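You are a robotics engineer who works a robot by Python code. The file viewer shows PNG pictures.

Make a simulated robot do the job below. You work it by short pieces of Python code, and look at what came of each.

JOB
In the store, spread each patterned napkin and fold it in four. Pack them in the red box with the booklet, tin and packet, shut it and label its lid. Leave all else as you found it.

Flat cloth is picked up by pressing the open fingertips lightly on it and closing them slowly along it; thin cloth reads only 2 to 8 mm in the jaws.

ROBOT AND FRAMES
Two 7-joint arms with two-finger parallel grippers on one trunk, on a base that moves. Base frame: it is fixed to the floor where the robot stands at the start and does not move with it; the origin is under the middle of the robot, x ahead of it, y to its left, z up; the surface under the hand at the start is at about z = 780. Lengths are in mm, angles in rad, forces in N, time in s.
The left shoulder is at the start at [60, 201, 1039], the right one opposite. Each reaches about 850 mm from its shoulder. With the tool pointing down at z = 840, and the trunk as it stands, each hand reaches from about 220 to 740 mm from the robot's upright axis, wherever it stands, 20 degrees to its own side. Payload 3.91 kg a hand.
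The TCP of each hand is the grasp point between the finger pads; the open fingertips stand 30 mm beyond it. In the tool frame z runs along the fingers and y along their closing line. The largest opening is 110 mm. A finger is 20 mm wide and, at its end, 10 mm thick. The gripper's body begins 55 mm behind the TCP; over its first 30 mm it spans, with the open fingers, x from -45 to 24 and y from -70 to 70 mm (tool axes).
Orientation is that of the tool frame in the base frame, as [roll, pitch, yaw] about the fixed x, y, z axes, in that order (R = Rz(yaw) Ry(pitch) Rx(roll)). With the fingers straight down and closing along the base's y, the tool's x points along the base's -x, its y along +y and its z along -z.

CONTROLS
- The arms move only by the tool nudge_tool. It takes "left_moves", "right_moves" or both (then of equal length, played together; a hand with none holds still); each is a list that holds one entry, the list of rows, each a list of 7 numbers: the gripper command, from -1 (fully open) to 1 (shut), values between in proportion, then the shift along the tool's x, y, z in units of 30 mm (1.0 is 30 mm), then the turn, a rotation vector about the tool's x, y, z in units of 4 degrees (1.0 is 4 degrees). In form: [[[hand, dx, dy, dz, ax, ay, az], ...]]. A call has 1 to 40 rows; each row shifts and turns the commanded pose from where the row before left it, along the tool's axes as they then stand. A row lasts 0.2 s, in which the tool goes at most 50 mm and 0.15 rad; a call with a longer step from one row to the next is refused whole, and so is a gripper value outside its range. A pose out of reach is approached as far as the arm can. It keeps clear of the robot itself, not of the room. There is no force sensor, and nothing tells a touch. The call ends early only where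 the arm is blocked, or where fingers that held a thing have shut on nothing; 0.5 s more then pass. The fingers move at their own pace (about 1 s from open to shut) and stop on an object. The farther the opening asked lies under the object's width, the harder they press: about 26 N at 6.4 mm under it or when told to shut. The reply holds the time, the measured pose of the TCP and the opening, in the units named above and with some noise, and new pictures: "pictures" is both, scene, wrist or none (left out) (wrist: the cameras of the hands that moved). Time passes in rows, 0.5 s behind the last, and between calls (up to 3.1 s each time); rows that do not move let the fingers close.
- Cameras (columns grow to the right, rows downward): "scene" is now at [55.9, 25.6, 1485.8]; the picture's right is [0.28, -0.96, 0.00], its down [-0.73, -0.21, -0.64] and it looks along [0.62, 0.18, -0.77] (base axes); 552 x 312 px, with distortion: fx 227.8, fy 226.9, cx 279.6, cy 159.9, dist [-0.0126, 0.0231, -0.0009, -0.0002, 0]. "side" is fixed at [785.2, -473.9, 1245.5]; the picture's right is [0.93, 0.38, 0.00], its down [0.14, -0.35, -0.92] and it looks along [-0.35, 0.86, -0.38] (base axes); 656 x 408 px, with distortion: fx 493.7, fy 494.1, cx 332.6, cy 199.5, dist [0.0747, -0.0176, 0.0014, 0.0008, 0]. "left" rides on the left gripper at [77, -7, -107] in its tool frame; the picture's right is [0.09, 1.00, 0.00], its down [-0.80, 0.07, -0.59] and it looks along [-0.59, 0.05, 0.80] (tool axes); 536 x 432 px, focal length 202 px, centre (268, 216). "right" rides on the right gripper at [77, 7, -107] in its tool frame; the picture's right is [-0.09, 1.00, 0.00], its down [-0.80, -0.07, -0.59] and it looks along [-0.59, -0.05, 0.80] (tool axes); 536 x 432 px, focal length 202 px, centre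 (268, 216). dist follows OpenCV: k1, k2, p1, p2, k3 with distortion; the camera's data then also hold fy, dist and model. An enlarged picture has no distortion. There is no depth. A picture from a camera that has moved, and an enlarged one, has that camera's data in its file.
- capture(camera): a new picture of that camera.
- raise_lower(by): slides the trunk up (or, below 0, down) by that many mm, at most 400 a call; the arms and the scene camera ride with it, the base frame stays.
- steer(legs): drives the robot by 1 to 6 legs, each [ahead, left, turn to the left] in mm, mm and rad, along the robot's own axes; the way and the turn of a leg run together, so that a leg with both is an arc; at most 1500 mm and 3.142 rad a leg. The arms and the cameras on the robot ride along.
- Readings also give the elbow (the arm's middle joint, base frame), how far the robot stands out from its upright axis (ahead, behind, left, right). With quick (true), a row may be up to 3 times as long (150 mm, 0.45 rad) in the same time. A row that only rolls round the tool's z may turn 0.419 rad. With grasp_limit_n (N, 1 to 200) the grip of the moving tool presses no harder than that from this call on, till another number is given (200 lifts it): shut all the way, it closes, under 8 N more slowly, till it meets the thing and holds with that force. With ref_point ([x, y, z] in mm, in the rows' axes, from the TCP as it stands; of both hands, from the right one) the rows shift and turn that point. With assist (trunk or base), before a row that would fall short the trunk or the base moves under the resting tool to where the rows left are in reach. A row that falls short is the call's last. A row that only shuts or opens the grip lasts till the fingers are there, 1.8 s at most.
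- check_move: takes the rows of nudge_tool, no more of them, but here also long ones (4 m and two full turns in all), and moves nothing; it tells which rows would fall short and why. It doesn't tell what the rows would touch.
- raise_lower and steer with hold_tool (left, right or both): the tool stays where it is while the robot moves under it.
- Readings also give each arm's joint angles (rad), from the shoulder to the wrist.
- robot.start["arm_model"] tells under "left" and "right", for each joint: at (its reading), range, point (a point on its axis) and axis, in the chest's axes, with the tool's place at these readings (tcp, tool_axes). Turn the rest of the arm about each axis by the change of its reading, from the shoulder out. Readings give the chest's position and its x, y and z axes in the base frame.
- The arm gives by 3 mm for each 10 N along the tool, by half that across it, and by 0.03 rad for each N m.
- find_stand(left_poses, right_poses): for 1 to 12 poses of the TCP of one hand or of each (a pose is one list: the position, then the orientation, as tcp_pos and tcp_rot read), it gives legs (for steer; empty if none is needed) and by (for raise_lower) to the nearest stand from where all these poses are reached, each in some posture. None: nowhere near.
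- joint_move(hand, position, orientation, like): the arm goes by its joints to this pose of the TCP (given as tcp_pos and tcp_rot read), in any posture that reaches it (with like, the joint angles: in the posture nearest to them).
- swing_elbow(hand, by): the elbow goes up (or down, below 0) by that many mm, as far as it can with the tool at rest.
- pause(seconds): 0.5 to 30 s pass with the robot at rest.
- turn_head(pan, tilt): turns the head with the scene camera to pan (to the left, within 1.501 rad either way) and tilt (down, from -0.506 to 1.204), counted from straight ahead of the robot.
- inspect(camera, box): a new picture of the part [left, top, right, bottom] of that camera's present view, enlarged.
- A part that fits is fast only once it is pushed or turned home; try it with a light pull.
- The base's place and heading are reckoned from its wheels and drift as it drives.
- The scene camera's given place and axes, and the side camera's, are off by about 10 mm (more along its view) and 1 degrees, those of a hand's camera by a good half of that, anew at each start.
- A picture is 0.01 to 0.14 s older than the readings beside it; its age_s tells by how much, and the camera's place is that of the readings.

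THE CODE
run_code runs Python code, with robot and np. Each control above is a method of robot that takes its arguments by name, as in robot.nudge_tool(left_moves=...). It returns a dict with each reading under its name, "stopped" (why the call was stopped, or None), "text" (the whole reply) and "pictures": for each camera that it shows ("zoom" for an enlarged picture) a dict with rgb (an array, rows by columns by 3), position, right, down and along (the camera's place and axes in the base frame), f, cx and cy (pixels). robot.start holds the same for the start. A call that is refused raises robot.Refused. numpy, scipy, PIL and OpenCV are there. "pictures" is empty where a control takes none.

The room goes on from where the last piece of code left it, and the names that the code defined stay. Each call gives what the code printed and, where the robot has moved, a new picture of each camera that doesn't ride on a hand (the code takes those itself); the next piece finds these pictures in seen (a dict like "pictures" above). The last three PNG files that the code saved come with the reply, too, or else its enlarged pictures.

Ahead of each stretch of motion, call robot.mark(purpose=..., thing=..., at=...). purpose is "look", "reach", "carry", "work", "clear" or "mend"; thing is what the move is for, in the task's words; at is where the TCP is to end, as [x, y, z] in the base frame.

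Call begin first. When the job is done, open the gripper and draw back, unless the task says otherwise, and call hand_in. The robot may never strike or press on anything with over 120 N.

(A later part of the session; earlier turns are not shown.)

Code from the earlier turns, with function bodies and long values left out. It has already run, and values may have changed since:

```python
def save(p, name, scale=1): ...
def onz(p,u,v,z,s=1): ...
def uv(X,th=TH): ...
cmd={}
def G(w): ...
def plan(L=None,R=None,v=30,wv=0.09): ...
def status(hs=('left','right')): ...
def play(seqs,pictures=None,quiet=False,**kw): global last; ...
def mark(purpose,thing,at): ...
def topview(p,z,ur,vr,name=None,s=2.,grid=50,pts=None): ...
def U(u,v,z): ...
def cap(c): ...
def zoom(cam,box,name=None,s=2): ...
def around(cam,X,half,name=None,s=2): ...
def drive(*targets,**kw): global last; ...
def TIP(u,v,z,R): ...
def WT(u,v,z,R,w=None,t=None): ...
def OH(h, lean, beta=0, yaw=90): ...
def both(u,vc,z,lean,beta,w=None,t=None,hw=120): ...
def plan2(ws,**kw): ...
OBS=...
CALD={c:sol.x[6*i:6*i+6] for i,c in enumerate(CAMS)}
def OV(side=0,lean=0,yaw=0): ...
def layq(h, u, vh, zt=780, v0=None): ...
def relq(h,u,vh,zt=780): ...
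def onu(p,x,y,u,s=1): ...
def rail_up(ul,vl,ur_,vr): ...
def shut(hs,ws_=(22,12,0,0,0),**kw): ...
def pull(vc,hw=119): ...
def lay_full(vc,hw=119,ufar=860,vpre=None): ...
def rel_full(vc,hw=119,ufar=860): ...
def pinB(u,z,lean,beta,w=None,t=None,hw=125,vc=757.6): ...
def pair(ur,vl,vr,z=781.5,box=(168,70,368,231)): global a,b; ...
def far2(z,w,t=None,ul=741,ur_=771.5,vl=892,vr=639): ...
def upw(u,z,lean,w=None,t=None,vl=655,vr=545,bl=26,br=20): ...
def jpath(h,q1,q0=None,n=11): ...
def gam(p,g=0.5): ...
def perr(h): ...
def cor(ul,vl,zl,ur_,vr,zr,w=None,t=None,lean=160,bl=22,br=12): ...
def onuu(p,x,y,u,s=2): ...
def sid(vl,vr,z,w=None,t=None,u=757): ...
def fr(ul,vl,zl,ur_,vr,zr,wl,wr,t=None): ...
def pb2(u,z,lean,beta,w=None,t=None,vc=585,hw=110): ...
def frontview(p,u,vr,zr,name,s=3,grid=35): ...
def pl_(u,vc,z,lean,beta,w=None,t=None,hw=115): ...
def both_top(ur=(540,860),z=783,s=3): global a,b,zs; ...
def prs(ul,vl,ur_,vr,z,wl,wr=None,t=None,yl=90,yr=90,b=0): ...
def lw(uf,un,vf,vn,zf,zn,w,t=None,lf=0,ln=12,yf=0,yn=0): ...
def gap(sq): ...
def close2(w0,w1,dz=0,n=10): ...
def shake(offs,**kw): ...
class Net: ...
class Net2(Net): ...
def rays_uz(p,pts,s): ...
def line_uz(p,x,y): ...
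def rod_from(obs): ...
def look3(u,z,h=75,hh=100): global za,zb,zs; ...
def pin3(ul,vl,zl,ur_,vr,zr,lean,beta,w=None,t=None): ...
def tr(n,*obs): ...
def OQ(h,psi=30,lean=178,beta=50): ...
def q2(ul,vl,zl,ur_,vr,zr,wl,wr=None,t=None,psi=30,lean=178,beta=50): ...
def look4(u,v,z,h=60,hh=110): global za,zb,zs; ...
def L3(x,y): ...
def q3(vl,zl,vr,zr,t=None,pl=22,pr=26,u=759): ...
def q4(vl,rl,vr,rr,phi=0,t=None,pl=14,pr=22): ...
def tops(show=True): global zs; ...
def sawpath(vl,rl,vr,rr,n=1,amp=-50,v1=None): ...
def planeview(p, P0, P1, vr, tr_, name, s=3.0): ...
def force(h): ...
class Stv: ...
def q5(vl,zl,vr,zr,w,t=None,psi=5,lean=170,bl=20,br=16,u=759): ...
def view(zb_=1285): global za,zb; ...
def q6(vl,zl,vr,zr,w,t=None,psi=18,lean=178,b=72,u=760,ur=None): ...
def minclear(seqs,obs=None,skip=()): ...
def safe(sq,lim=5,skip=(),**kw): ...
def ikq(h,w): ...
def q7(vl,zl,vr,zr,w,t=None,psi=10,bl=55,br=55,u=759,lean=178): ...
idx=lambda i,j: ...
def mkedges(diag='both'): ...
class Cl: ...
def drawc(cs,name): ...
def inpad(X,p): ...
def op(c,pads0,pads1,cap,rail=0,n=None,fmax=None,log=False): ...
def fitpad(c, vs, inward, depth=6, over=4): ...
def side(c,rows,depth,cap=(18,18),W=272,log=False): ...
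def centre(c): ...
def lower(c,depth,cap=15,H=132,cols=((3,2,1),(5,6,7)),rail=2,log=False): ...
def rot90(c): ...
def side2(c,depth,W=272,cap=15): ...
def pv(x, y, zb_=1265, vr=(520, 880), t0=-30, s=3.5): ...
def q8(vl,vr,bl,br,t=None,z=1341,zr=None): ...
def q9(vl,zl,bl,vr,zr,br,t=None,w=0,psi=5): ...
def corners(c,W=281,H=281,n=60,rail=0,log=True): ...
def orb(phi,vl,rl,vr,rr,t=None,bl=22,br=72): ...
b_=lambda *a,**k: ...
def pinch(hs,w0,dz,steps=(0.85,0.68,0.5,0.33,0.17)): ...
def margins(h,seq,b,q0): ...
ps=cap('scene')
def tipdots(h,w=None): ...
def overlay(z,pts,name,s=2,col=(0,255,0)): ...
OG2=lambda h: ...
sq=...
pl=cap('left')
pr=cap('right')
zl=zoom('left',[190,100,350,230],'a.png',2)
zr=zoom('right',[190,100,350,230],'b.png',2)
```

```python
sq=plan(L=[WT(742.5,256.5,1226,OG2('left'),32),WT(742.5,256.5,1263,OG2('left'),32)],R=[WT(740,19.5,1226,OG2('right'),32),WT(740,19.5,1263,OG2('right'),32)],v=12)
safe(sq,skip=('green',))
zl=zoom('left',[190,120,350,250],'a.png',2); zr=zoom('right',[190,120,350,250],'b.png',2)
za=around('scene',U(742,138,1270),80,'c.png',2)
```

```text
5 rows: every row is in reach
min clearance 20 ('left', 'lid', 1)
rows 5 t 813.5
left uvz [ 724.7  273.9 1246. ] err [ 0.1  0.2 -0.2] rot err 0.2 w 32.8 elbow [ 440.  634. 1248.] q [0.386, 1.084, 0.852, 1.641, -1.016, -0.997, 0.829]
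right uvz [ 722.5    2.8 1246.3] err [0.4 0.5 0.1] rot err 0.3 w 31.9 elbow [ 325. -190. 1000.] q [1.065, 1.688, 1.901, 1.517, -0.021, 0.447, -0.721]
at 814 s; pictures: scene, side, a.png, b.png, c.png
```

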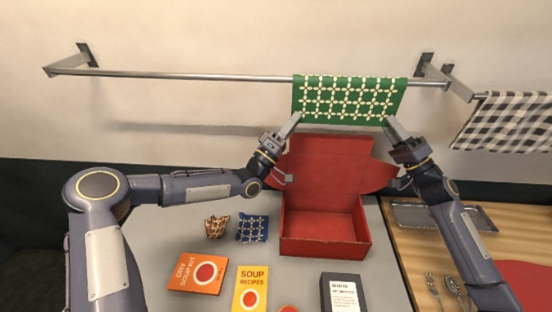

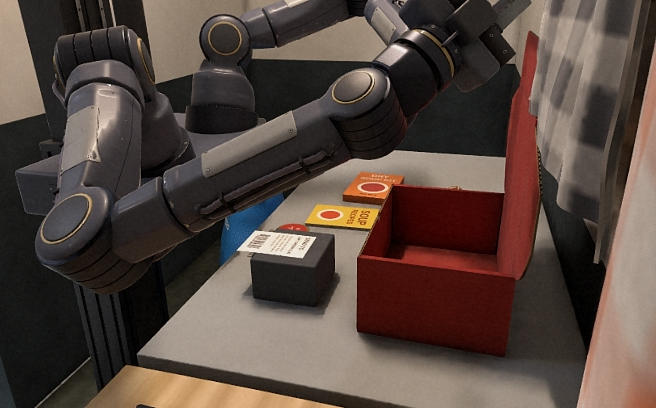

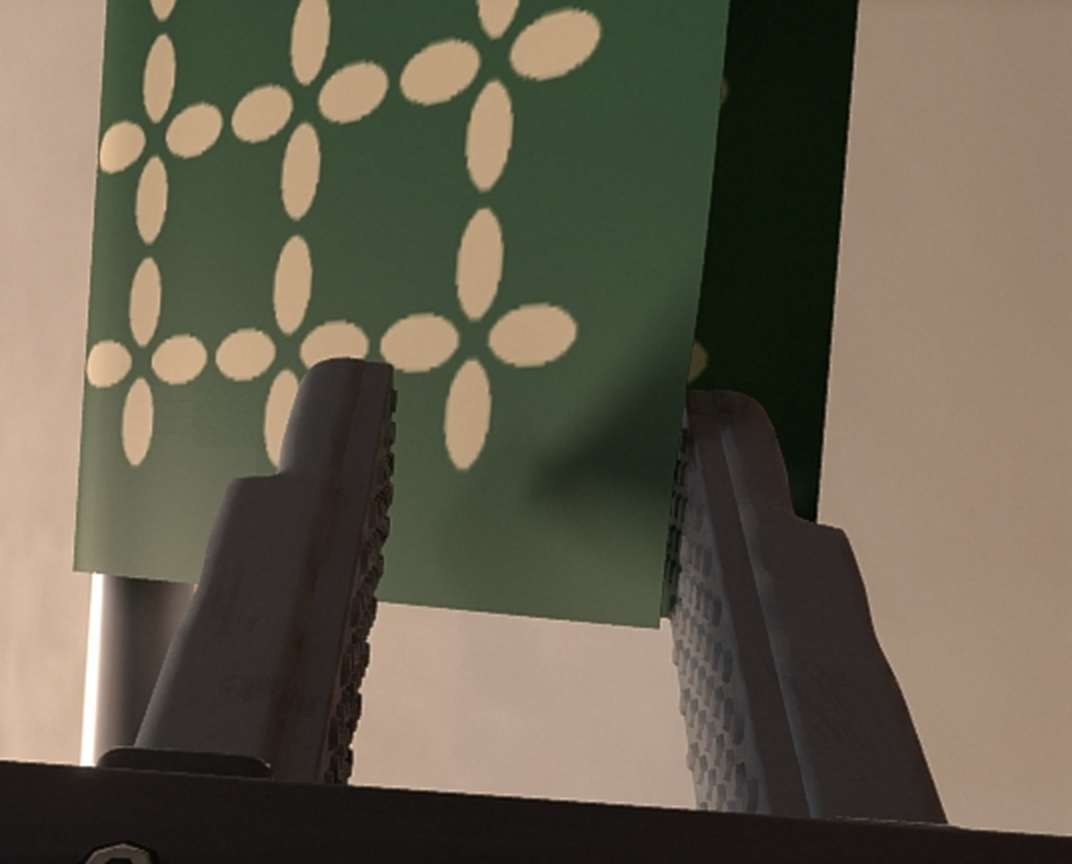

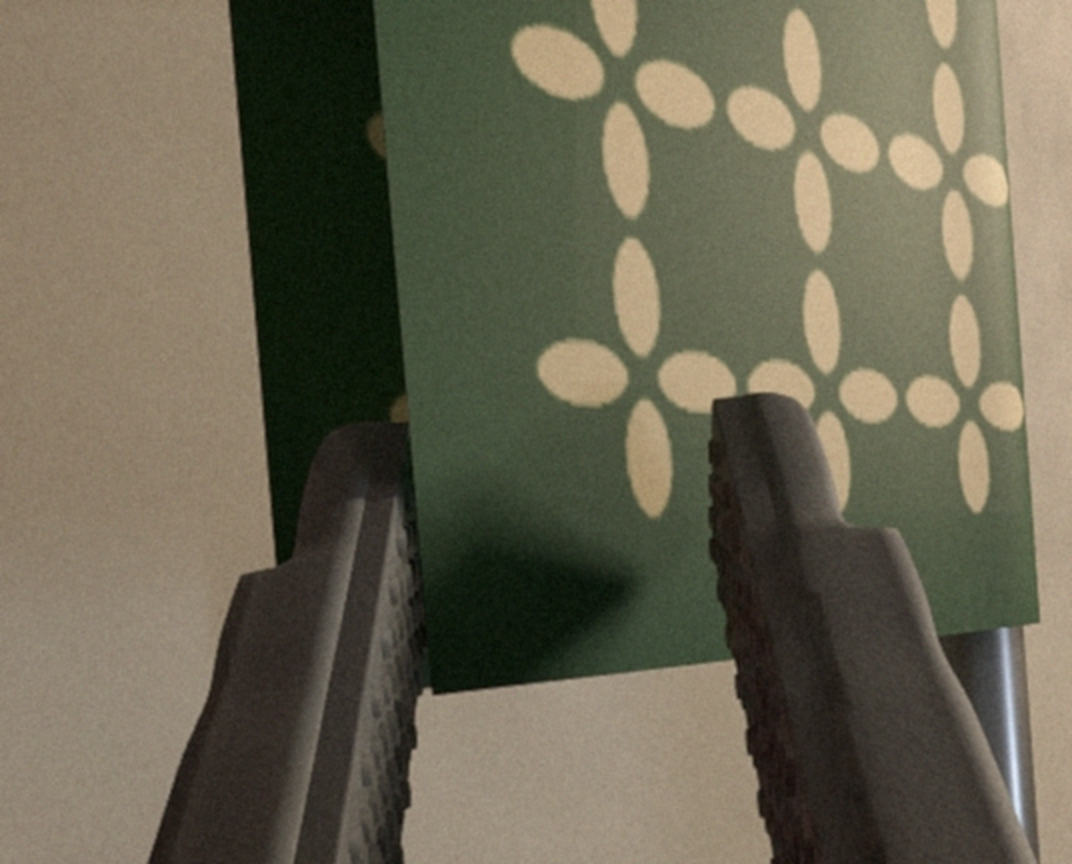

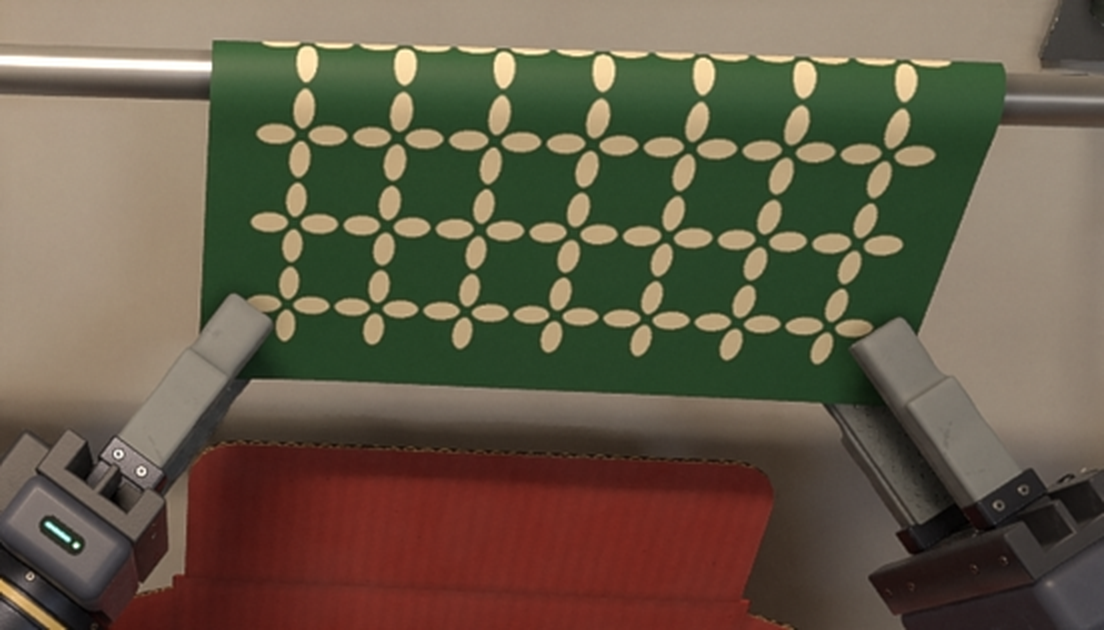

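```python
play({h:[(cmd[h][0],cmd[h][1],G(0))] for h in ('left','right')})
zl=zoom('left',[190,120,350,250],'a.png',2); zr=zoom('right',[190,120,350,250],'b.png',2)
za=around('scene',U(742,138,1270),80,'c.png',2)
```

```text
rows 1 t 814.9
left uvz [ 724.9  274.1 1246. ] err [ 0.4  0.4 -0.2] rot err 0.3 w 1.7 elbow [ 440.  634. 1248.] q [0.386, 1.084, 0.852, 1.641, -1.016, -0.995, 0.831]
right uvz [ 721.8    2.7 1246.2] err [-0.2  0.4 -0. ] rot err 0.3 w 1.7 elbow [ 323. -192. 1002.] q [1.068, 1.681, 1.897, 1.518, -0.023, 0.449, -0.719]
at 815 s; pictures: scene, side, a.png, b.png, c.png
```

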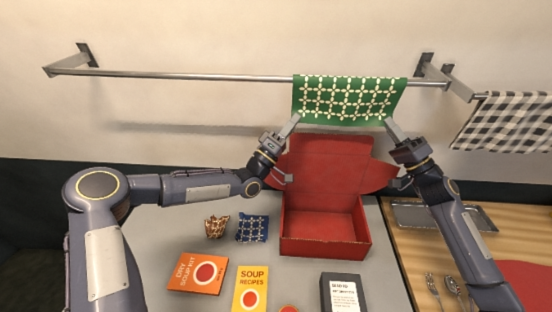

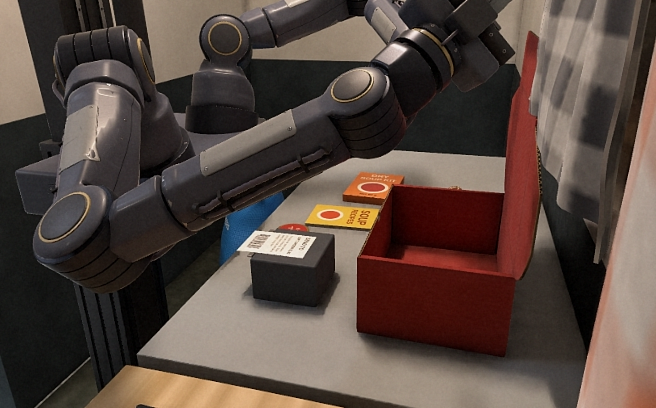

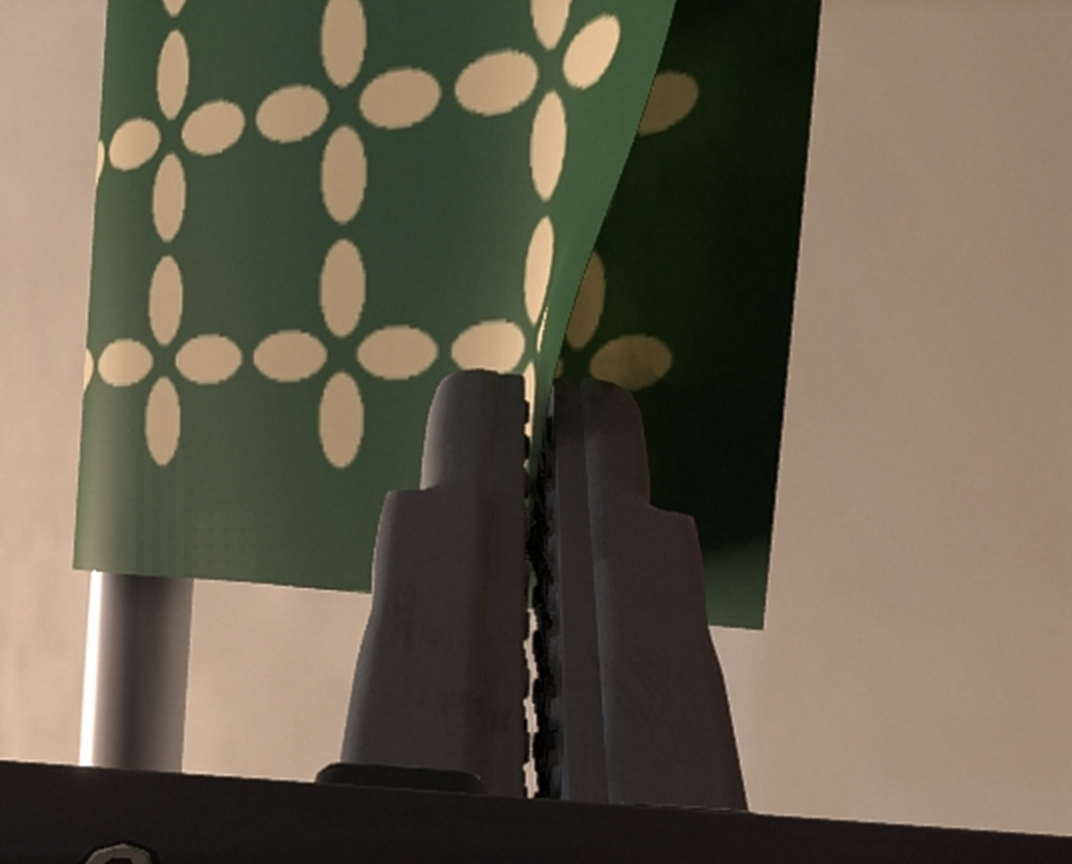

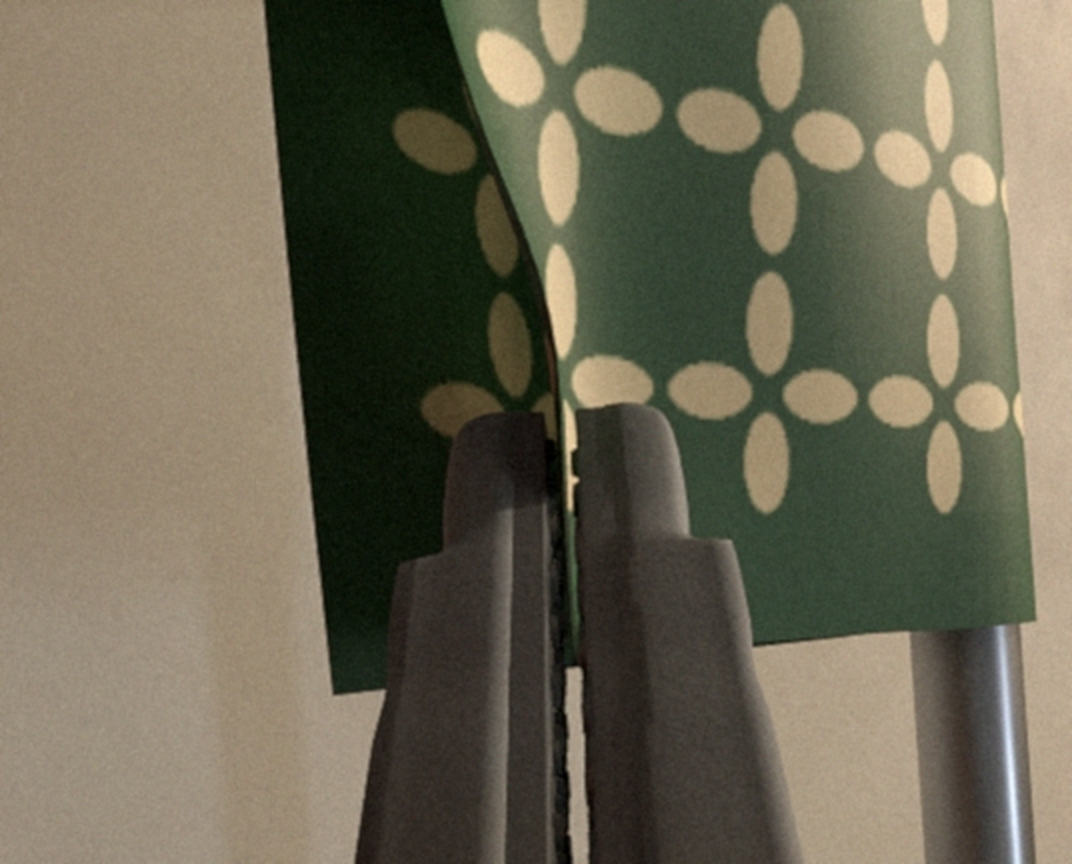

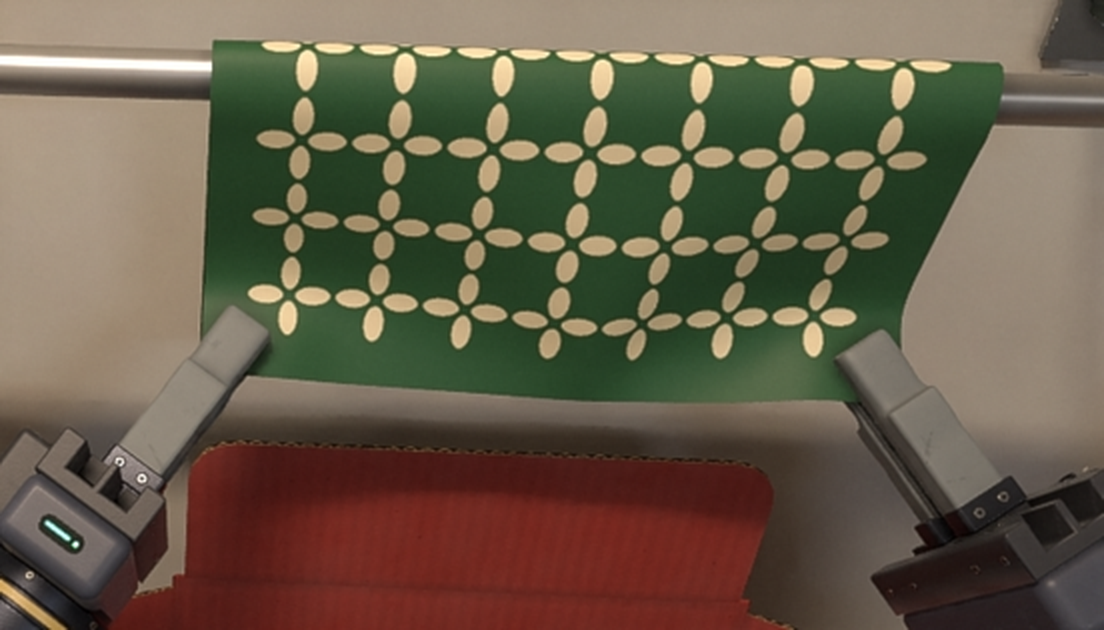

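```python
HW=116
ws=[both(700,139,1262,131,35,0,hw=HW+0.5),both(615,150,1272,118,35,hw=HW),both(545,185,1270,104,35,hw=HW),both(515,230,1246,92,35,hw=HW),both(540,262,1218,82,35,hw=HW)]
sq=plan2(ws,v=22,wv=0.07)
mark('carry','green napkin',TIP(540,262+HW,1218,OH('left',82,35)))
safe(sq,skip=('green',))
ps=cap('scene'); save(ps,'a.png',2)
```

```text
16 rows: every row is in reach
min clearance 34 ('left', 'lid', 0)
rows 16 t 819.7
left uvz [ 514.9  396.  1220.9] err [-0.7  0.7 -0.5] rot err 0.4 w 1.7 elbow [ 152.  722. 1368.] q [1.648, 0.471, 1.908, 2.466, -0.258, -0.356, 1.093]
right uvz [ 515.6  129.6 1221.8] err [-0.1  0.8  0.4] rot err 0.4 w 1.7 elbow [ 161. -236. 1275.] q [1.573, 0.801, 1.951, 2.443, 0.623, -0.307, 0.035]
at 820 s; pictures: scene, side, a.png
```

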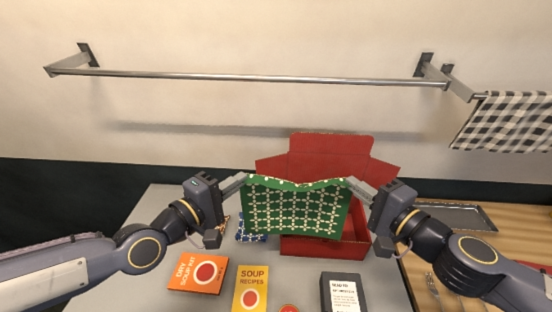

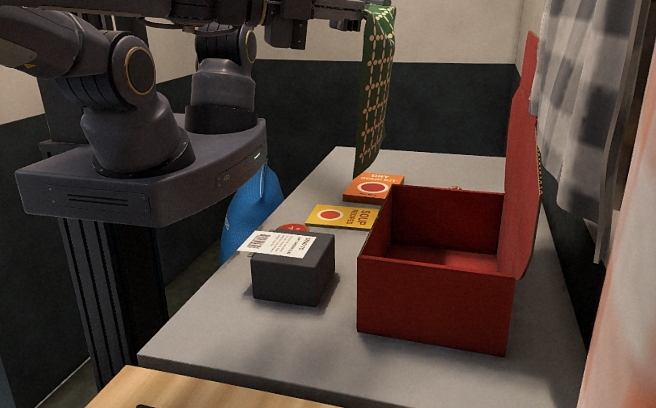

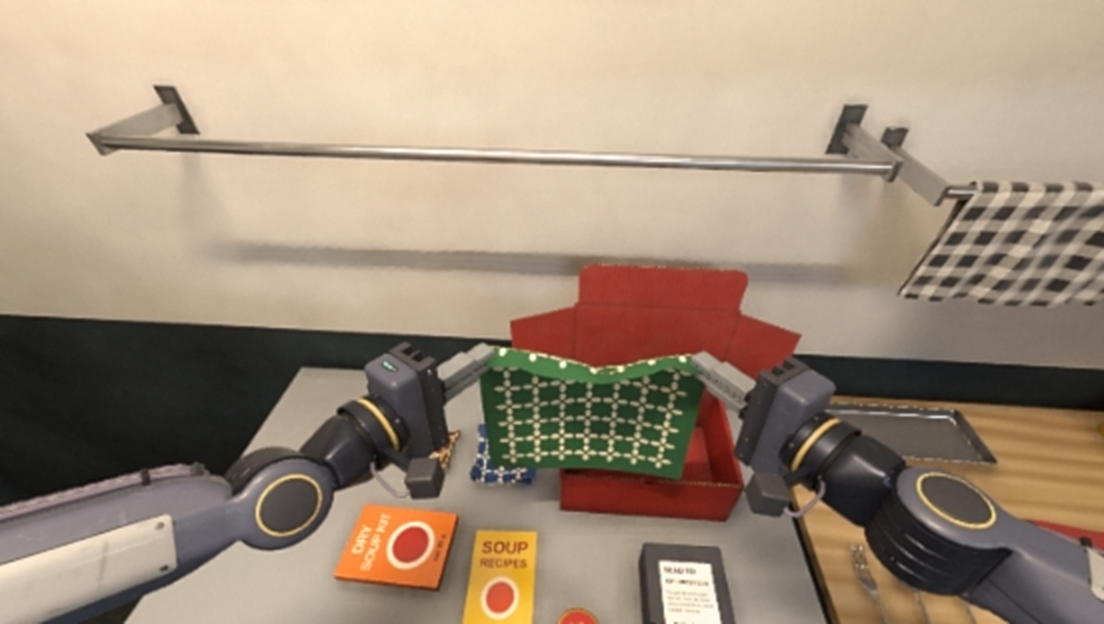

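```python
mark('carry','green napkin',TIP(572,570+HW,1218,OH('left',82,35)))
drive((134,584,0))
status()
ps=cap('scene'); save(ps,'a.png',2)
topview(ps,781,(380,920),(280,980),'b.png',1.6)
```

```text
stopped None base [126.4 583.    0.1] t 822.4 [440.0, 290.0, 520.0, 590.0]
left uvz [ 542.7  703.4 1221.2] err [0. 0. 0.] rot err 0.0 w 1.7 elbow [ 179. 1028. 1369.] q [1.653, 0.464, 1.916, 2.463, -0.248, -0.347, 1.096]
right uvz [ 543.1  437.5 1221.9] err [0. 0. 0.] rot err 0.0 w 1.7 elbow [ 189.   72. 1275.] q [1.573, 0.801, 1.951, 2.443, 0.623, -0.307, 0.035]
at 823 s; pictures: scene, side, a.png, b.png
```

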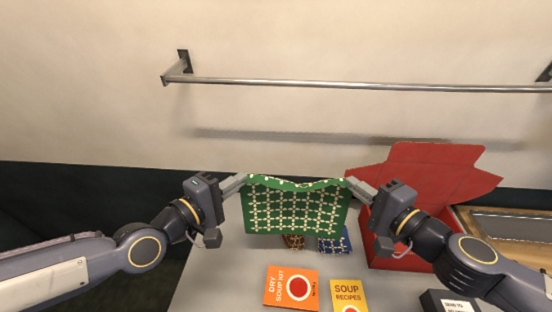

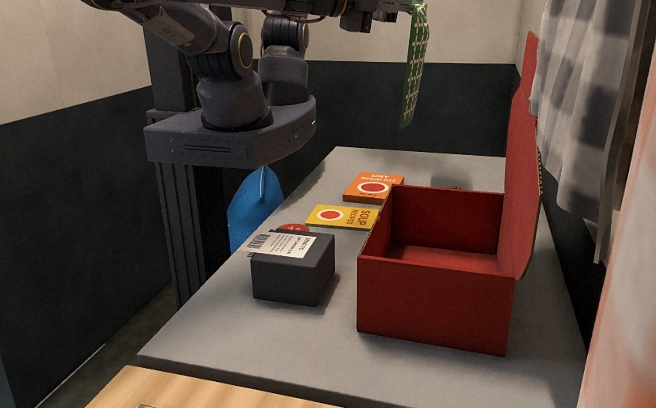

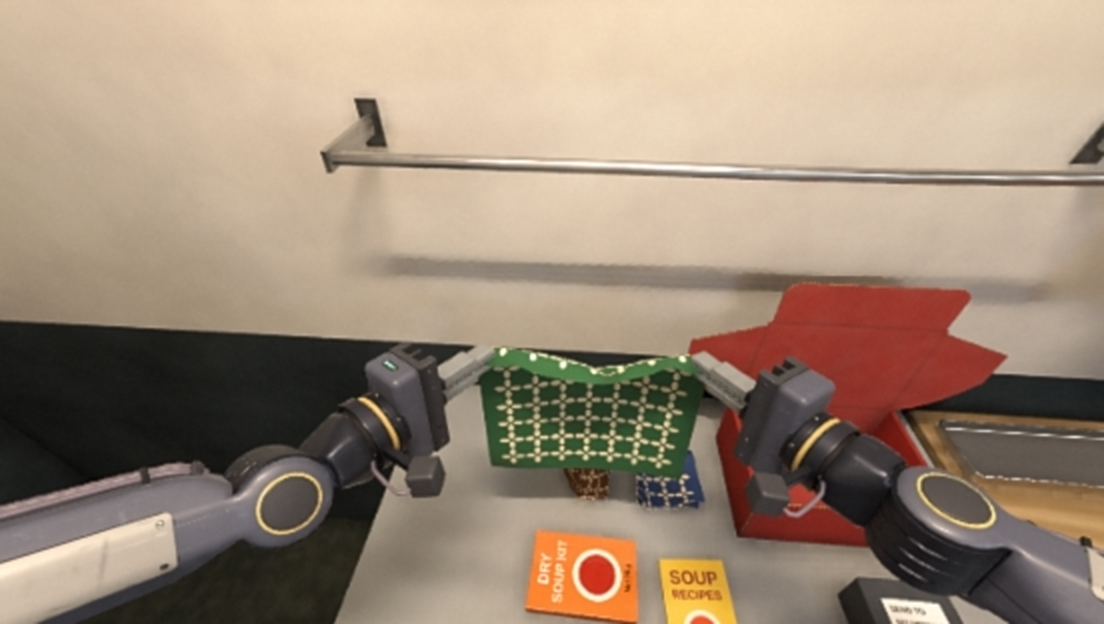

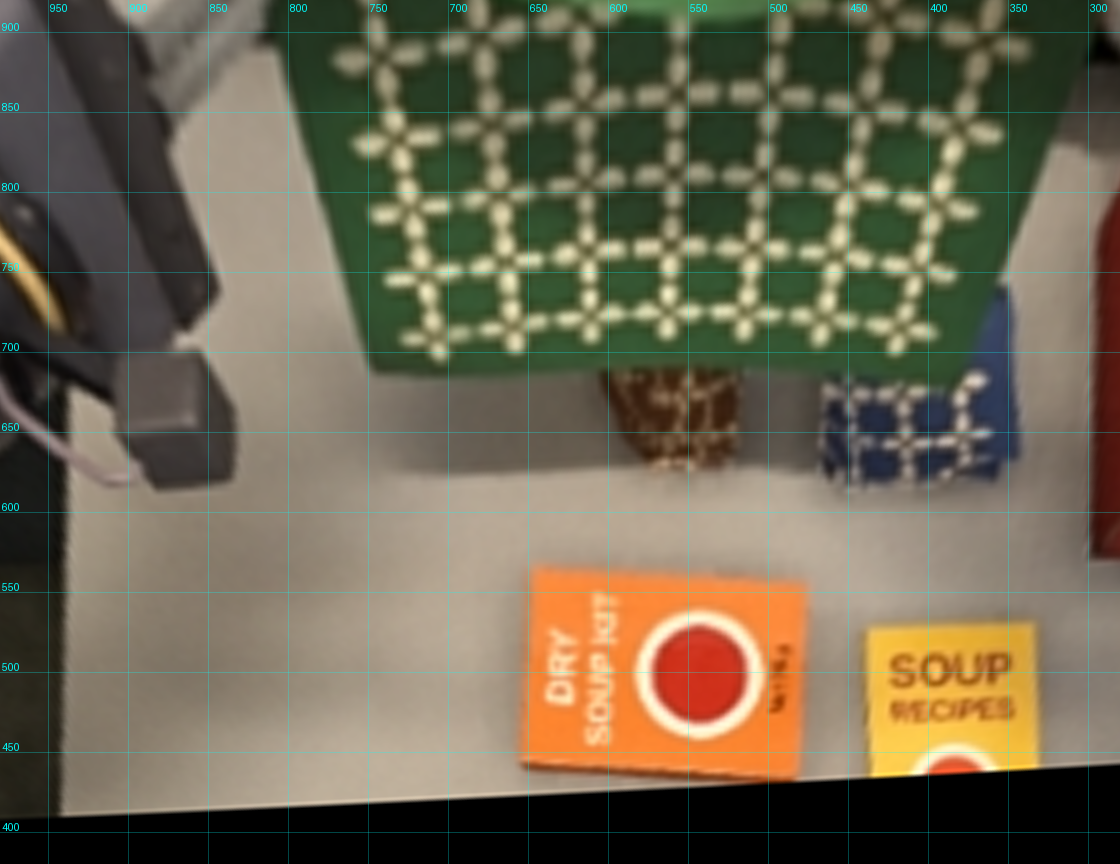

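```python
VC=779
OBS['brown']=([622,512,780],[735,622,805]); OBS['blue']=([610,345,780],[748,476,808]); OBS.pop('green')
ws=[both(640,635,1185,78,35,0,hw=HW),both(745,735,1120,73,34,hw=HW),both(825,775,1078,70,33,hw=HW),both(856,VC,1064,69,33,hw=HW,t=3)]
sq=plan2(ws,v=24,wv=0.07)
mark('carry','green napkin: spread on the table',TIP(856,VC+HW,1064,OH('left',69,33)))
safe(sq)
ps=cap('scene'); za=around('scene',U(860,VC,900),110,'a.png',2); zs=around('side',U(860,VC,900),120,'b.png',2)
pl=cap('left'); save(pl,'c.png',2)
```

```text
18 rows: every row is in reach
min clearance 85 ('left', 'wall', 17)
rows 18 t 827.6
left uvz [ 833.2  911.2 1073.6] err [ 0.7 -0.1  0.6] rot err 0.2 w 1.7 elbow [ 362. 1074. 1144.] q [1.007, 1.25, 1.354, 1.204, -0.571, 0.518, 0.73]
right uvz [ 833.3  645.9 1073.1] err [ 0.8 -0.7  0.1] rot err 0.3 w 1.7 elbow [ 506.  272. 1188.] q [0.258, 1.318, 1.028, 1.368, 0.586, -0.41, -0.098]
at 828 s; pictures: scene, side, a.png, b.png, c.png
```

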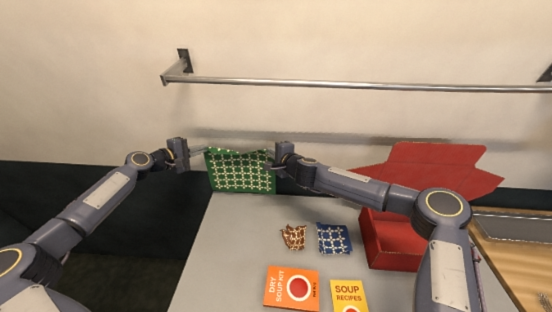

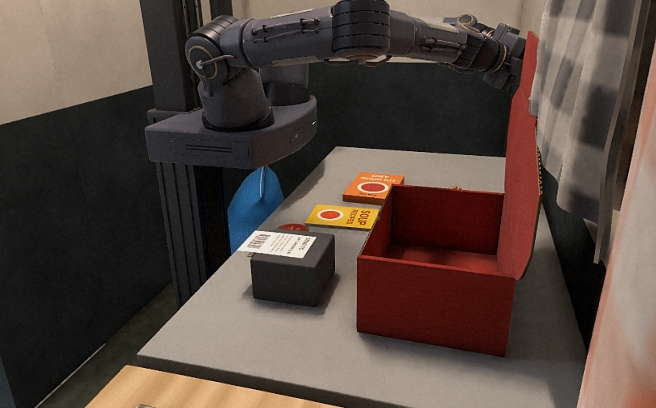

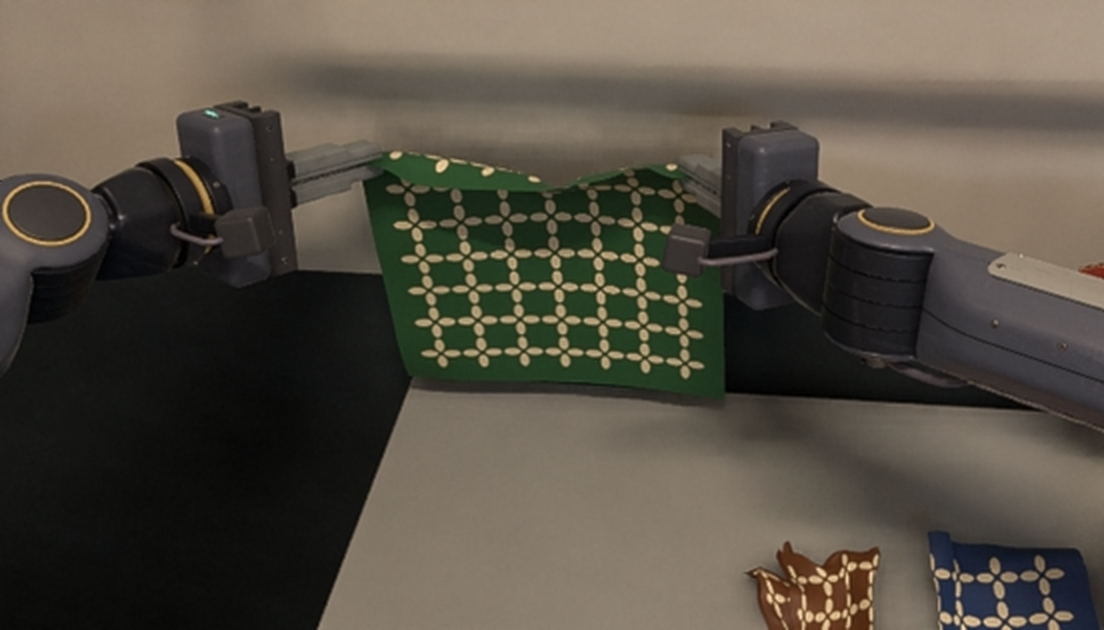

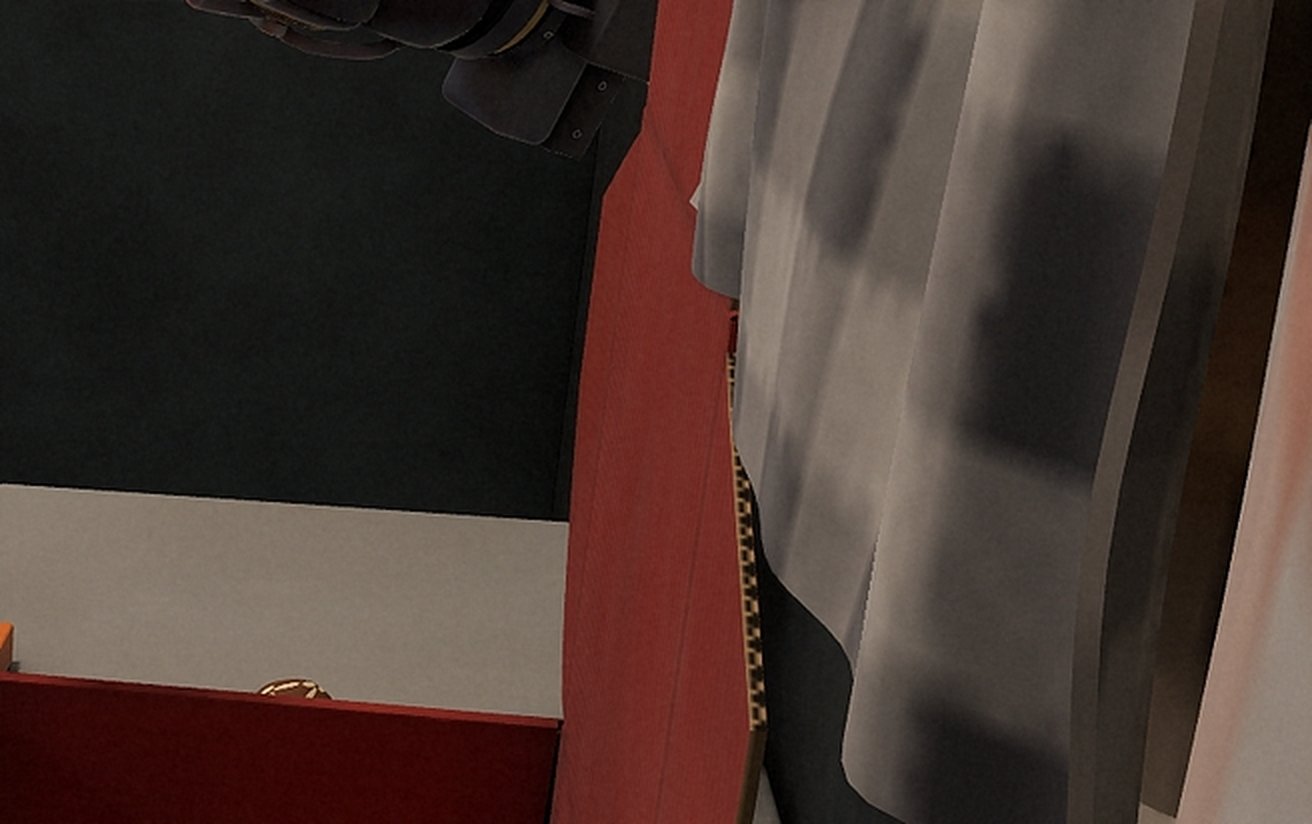

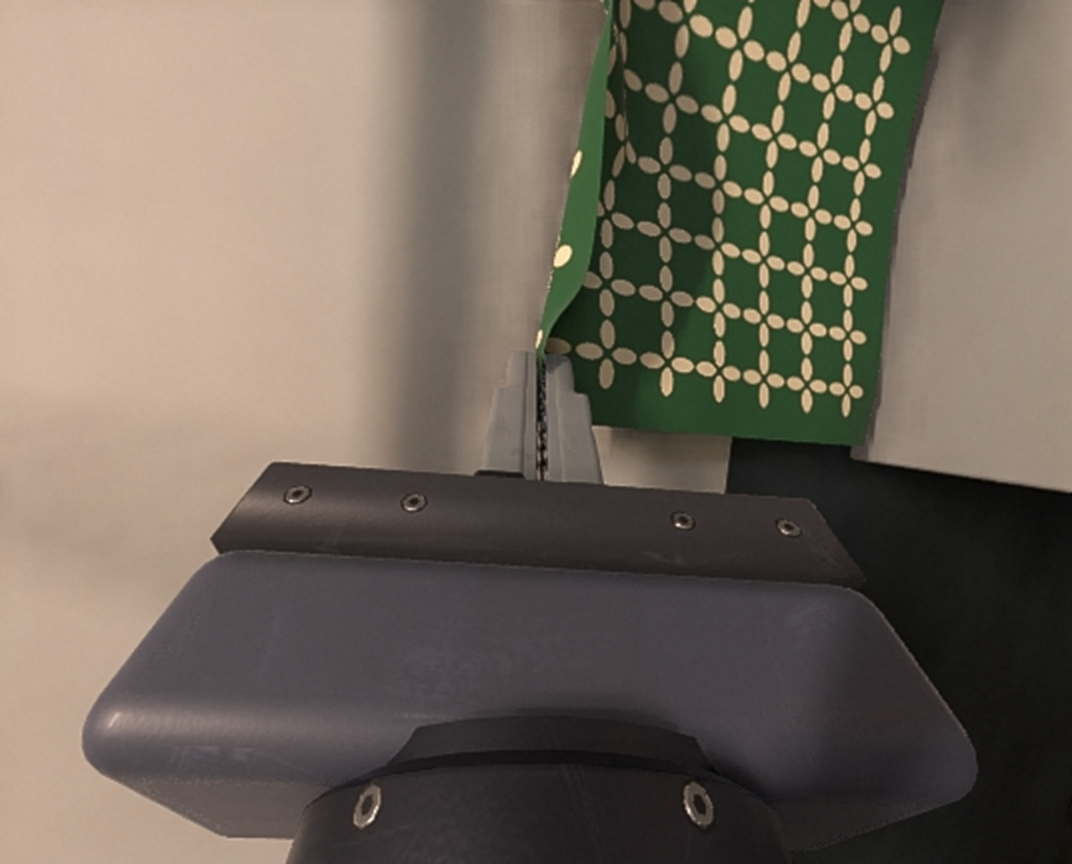

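```python
A=[(846,392),(850,336),(852,283),(855,226),(864,171),(877,110),(893,44)]; B=[(441,354),(482,353),(523,352),(564,352),(604,354),(644,359),(686,365)]
for i,(a,b) in enumerate(zip(A,B)): tr('f%d'%i,(pl,*a),(za,*b))
tr('corner',(pl,866,446),(za,411,376))
print(uv(onz(pl,851,459,780,2)), uv(onz(za,411,391,780,2)))
```

```text
f0 [864.3 884.5 844.5] [2.1, 2.1]
f1 [865.1 849.  846.7] [1.7, 1.7]
f2 [868.9 814.6 845.3] [1.3, 1.3]
f3 [870.2 779.  846.4] [1.6, 1.6]
f4 [870.3 744.7 844.8] [1.0, 1.0]
f5 [867.1 709.7 844.3] [1.2, 1.2]
f6 [863.4 673.2 843. ] [1.2, 1.2]
corner [868.6 918.8 808. ] [1.9, 1.9]
[893.7 929.7 780. ] [872.5 926.6 780. ]
at 828 s; pictures: none, as the robot has not moved
```

```python
b=lambda *a,**k: both(*a,hw=HW,**k)
ws=[b(843,VC,1046,67,33,0),b(824,VC,1024,63,33),b(708,VC,892,42,33),b(624,VC,822,22,33),b(601,VC,803,18,33),b(598,VC,794,16,33,t=1.5)]
sq=plan2(ws,v=22,wv=0.07)
mark('work','green napkin: spread',TIP(598,VC+HW,794,OH('left',16,33)))
safe(sq)
ps=cap('scene'); za=around('scene',U(720,VC,790),90,'a.png',2)
pl=cap('left'); save(pl,'b.png',2); pr=cap('right'); save(pr,'c.png',2)
```

```text
18 rows: every row is in reach
min clearance 29 ('right', 'packet', 17)
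rows 18 t 832.2
left uvz [591.  911.9 818.8] err [-0.   0.5  0.6] rot err 0.2 w 1.7 elbow [ 309. 1096. 1181.] q [1.168, 1.114, 0.759, 1.613, -0.579, 0.63, 1.159]
right uvz [591.4 645.5 818.8] err [ 0.3 -1.2  0.6] rot err 0.4 w 1.7 elbow [ 502.  252. 1114.] q [0.389, 1.503, 0.799, 1.766, 1.117, -0.552, -0.026]
at 832 s; pictures: scene, side, a.png, b.png, c.png
```

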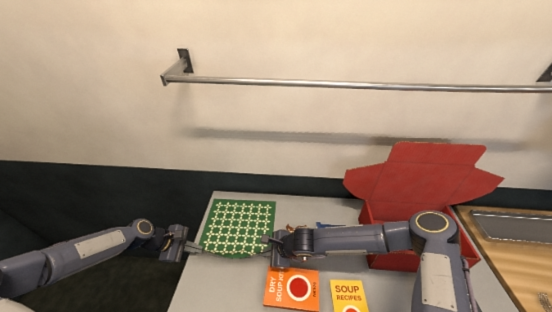

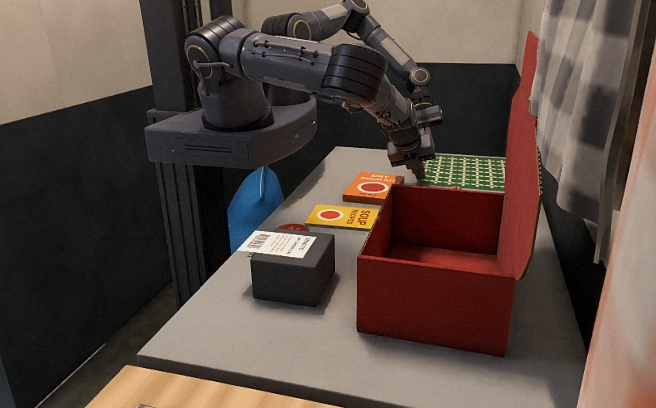

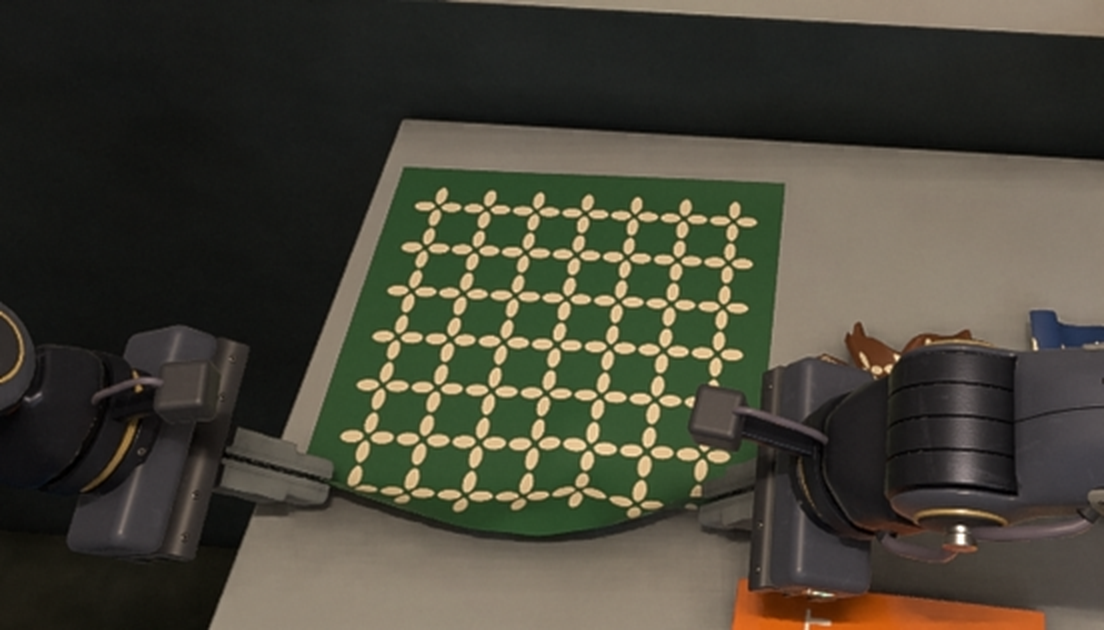

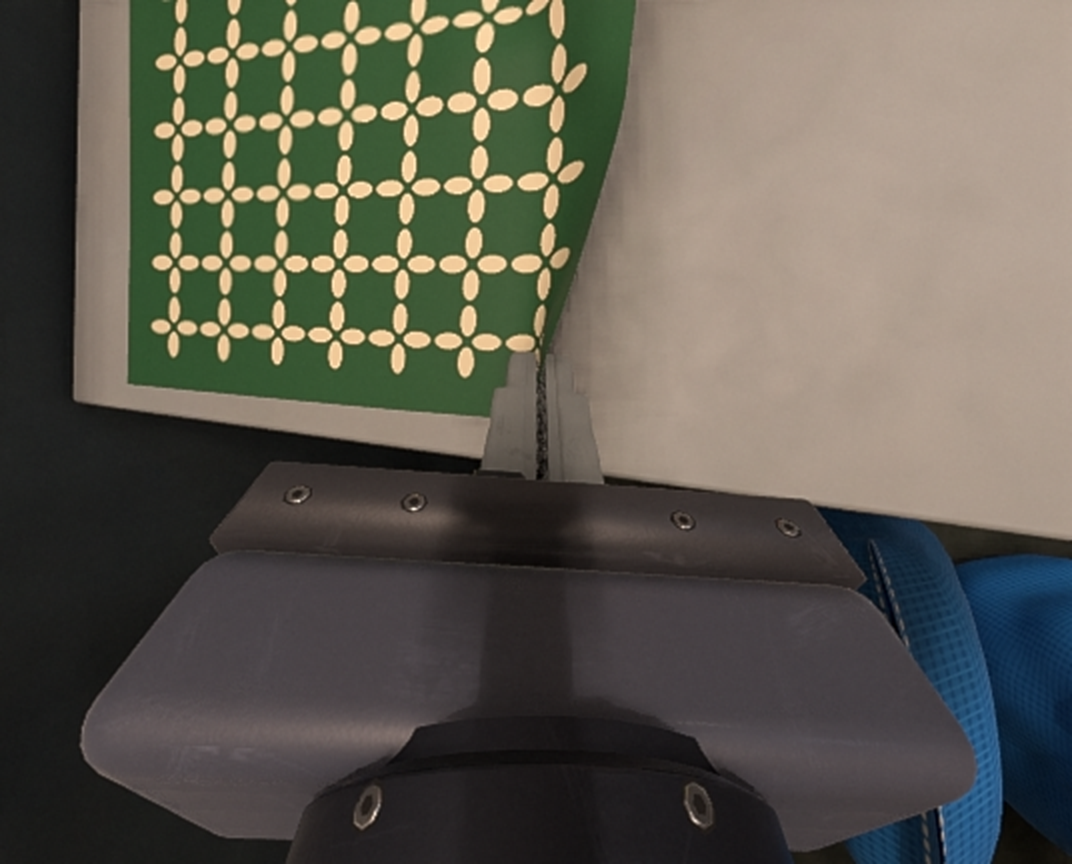

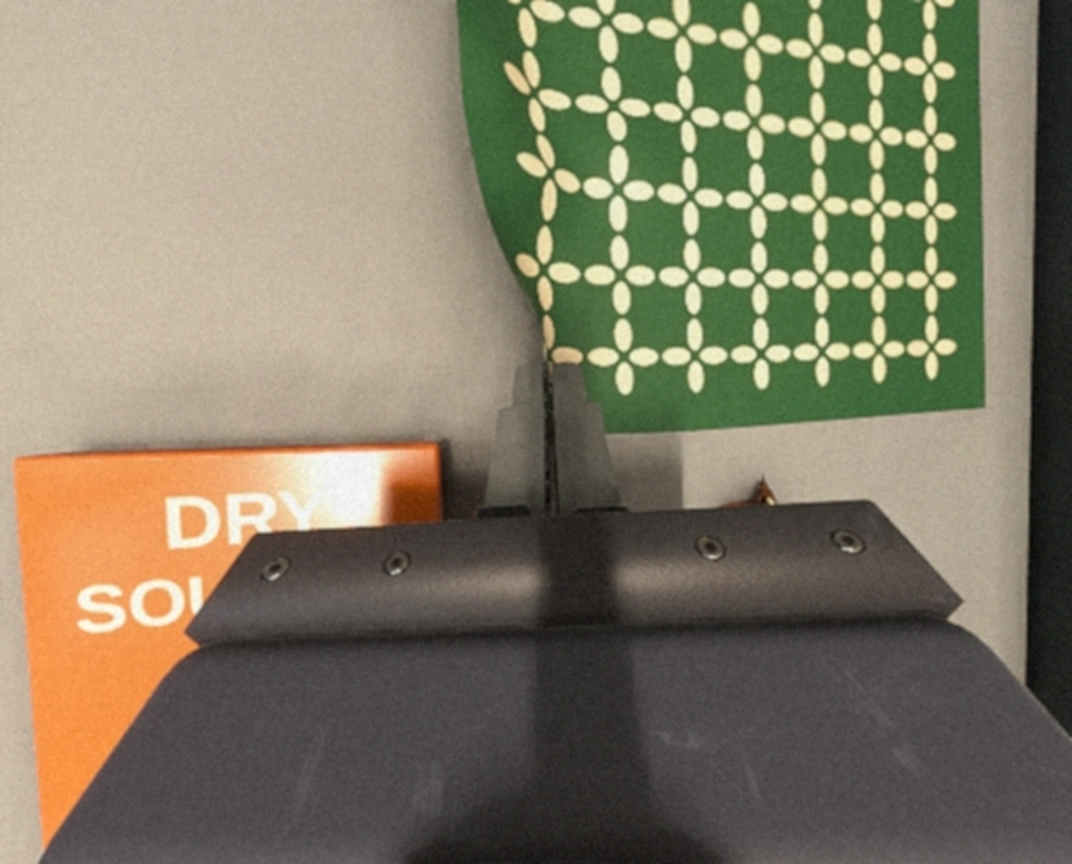

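```python
e=596
ws=[both(e+1,VC,797,16,33,34,t=3,hw=HW),both(e-1,VC,825,15,31,44,hw=HW+17,t=2),both(e+28,VC,872,11,20,62,hw=HW+26),both(690,VC,868,3,6,64,hw=134),both(710,VC,842,0,0,64,hw=131)]
sq=plan2(ws,v=28,wv=0.09)
mark('clear','green napkin',TIP(710,VC+131,842,OH('left',0,0)))
safe(sq)
ps=cap('scene'); za=around('scene',U(720,VC,790),90,'a.png',2)
pl=cap('left'); pr=cap('right')
topview(pl,782,(540,900),(600,960),'b.png',2.4,grid=20); topview(pr,782,(540,900),(600,960),'c.png',2.4,grid=20)
```

```text
12 rows: every row is in reach
min clearance 29 ('right', 'packet', 0)
rows 12 t 835.6
left uvz [710.2 910.5 872.5] err [0.2 0.5 0.5] rot err 0.2 w 62.4 elbow [ 452.  965. 1250.] q [0.469, 1.047, 0.389, 1.208, -0.834, 0.997, 1.791]
right uvz [710.  646.9 871.9] err [-0.  -1.1 -0.1] rot err 0.5 w 62.2 elbow [ 526.  406. 1159.] q [-0.096, 1.534, 0.829, 0.901, 1.876, -1.316, -0.651]
at 836 s; pictures: scene, side, a.png, b.png, c.png
```

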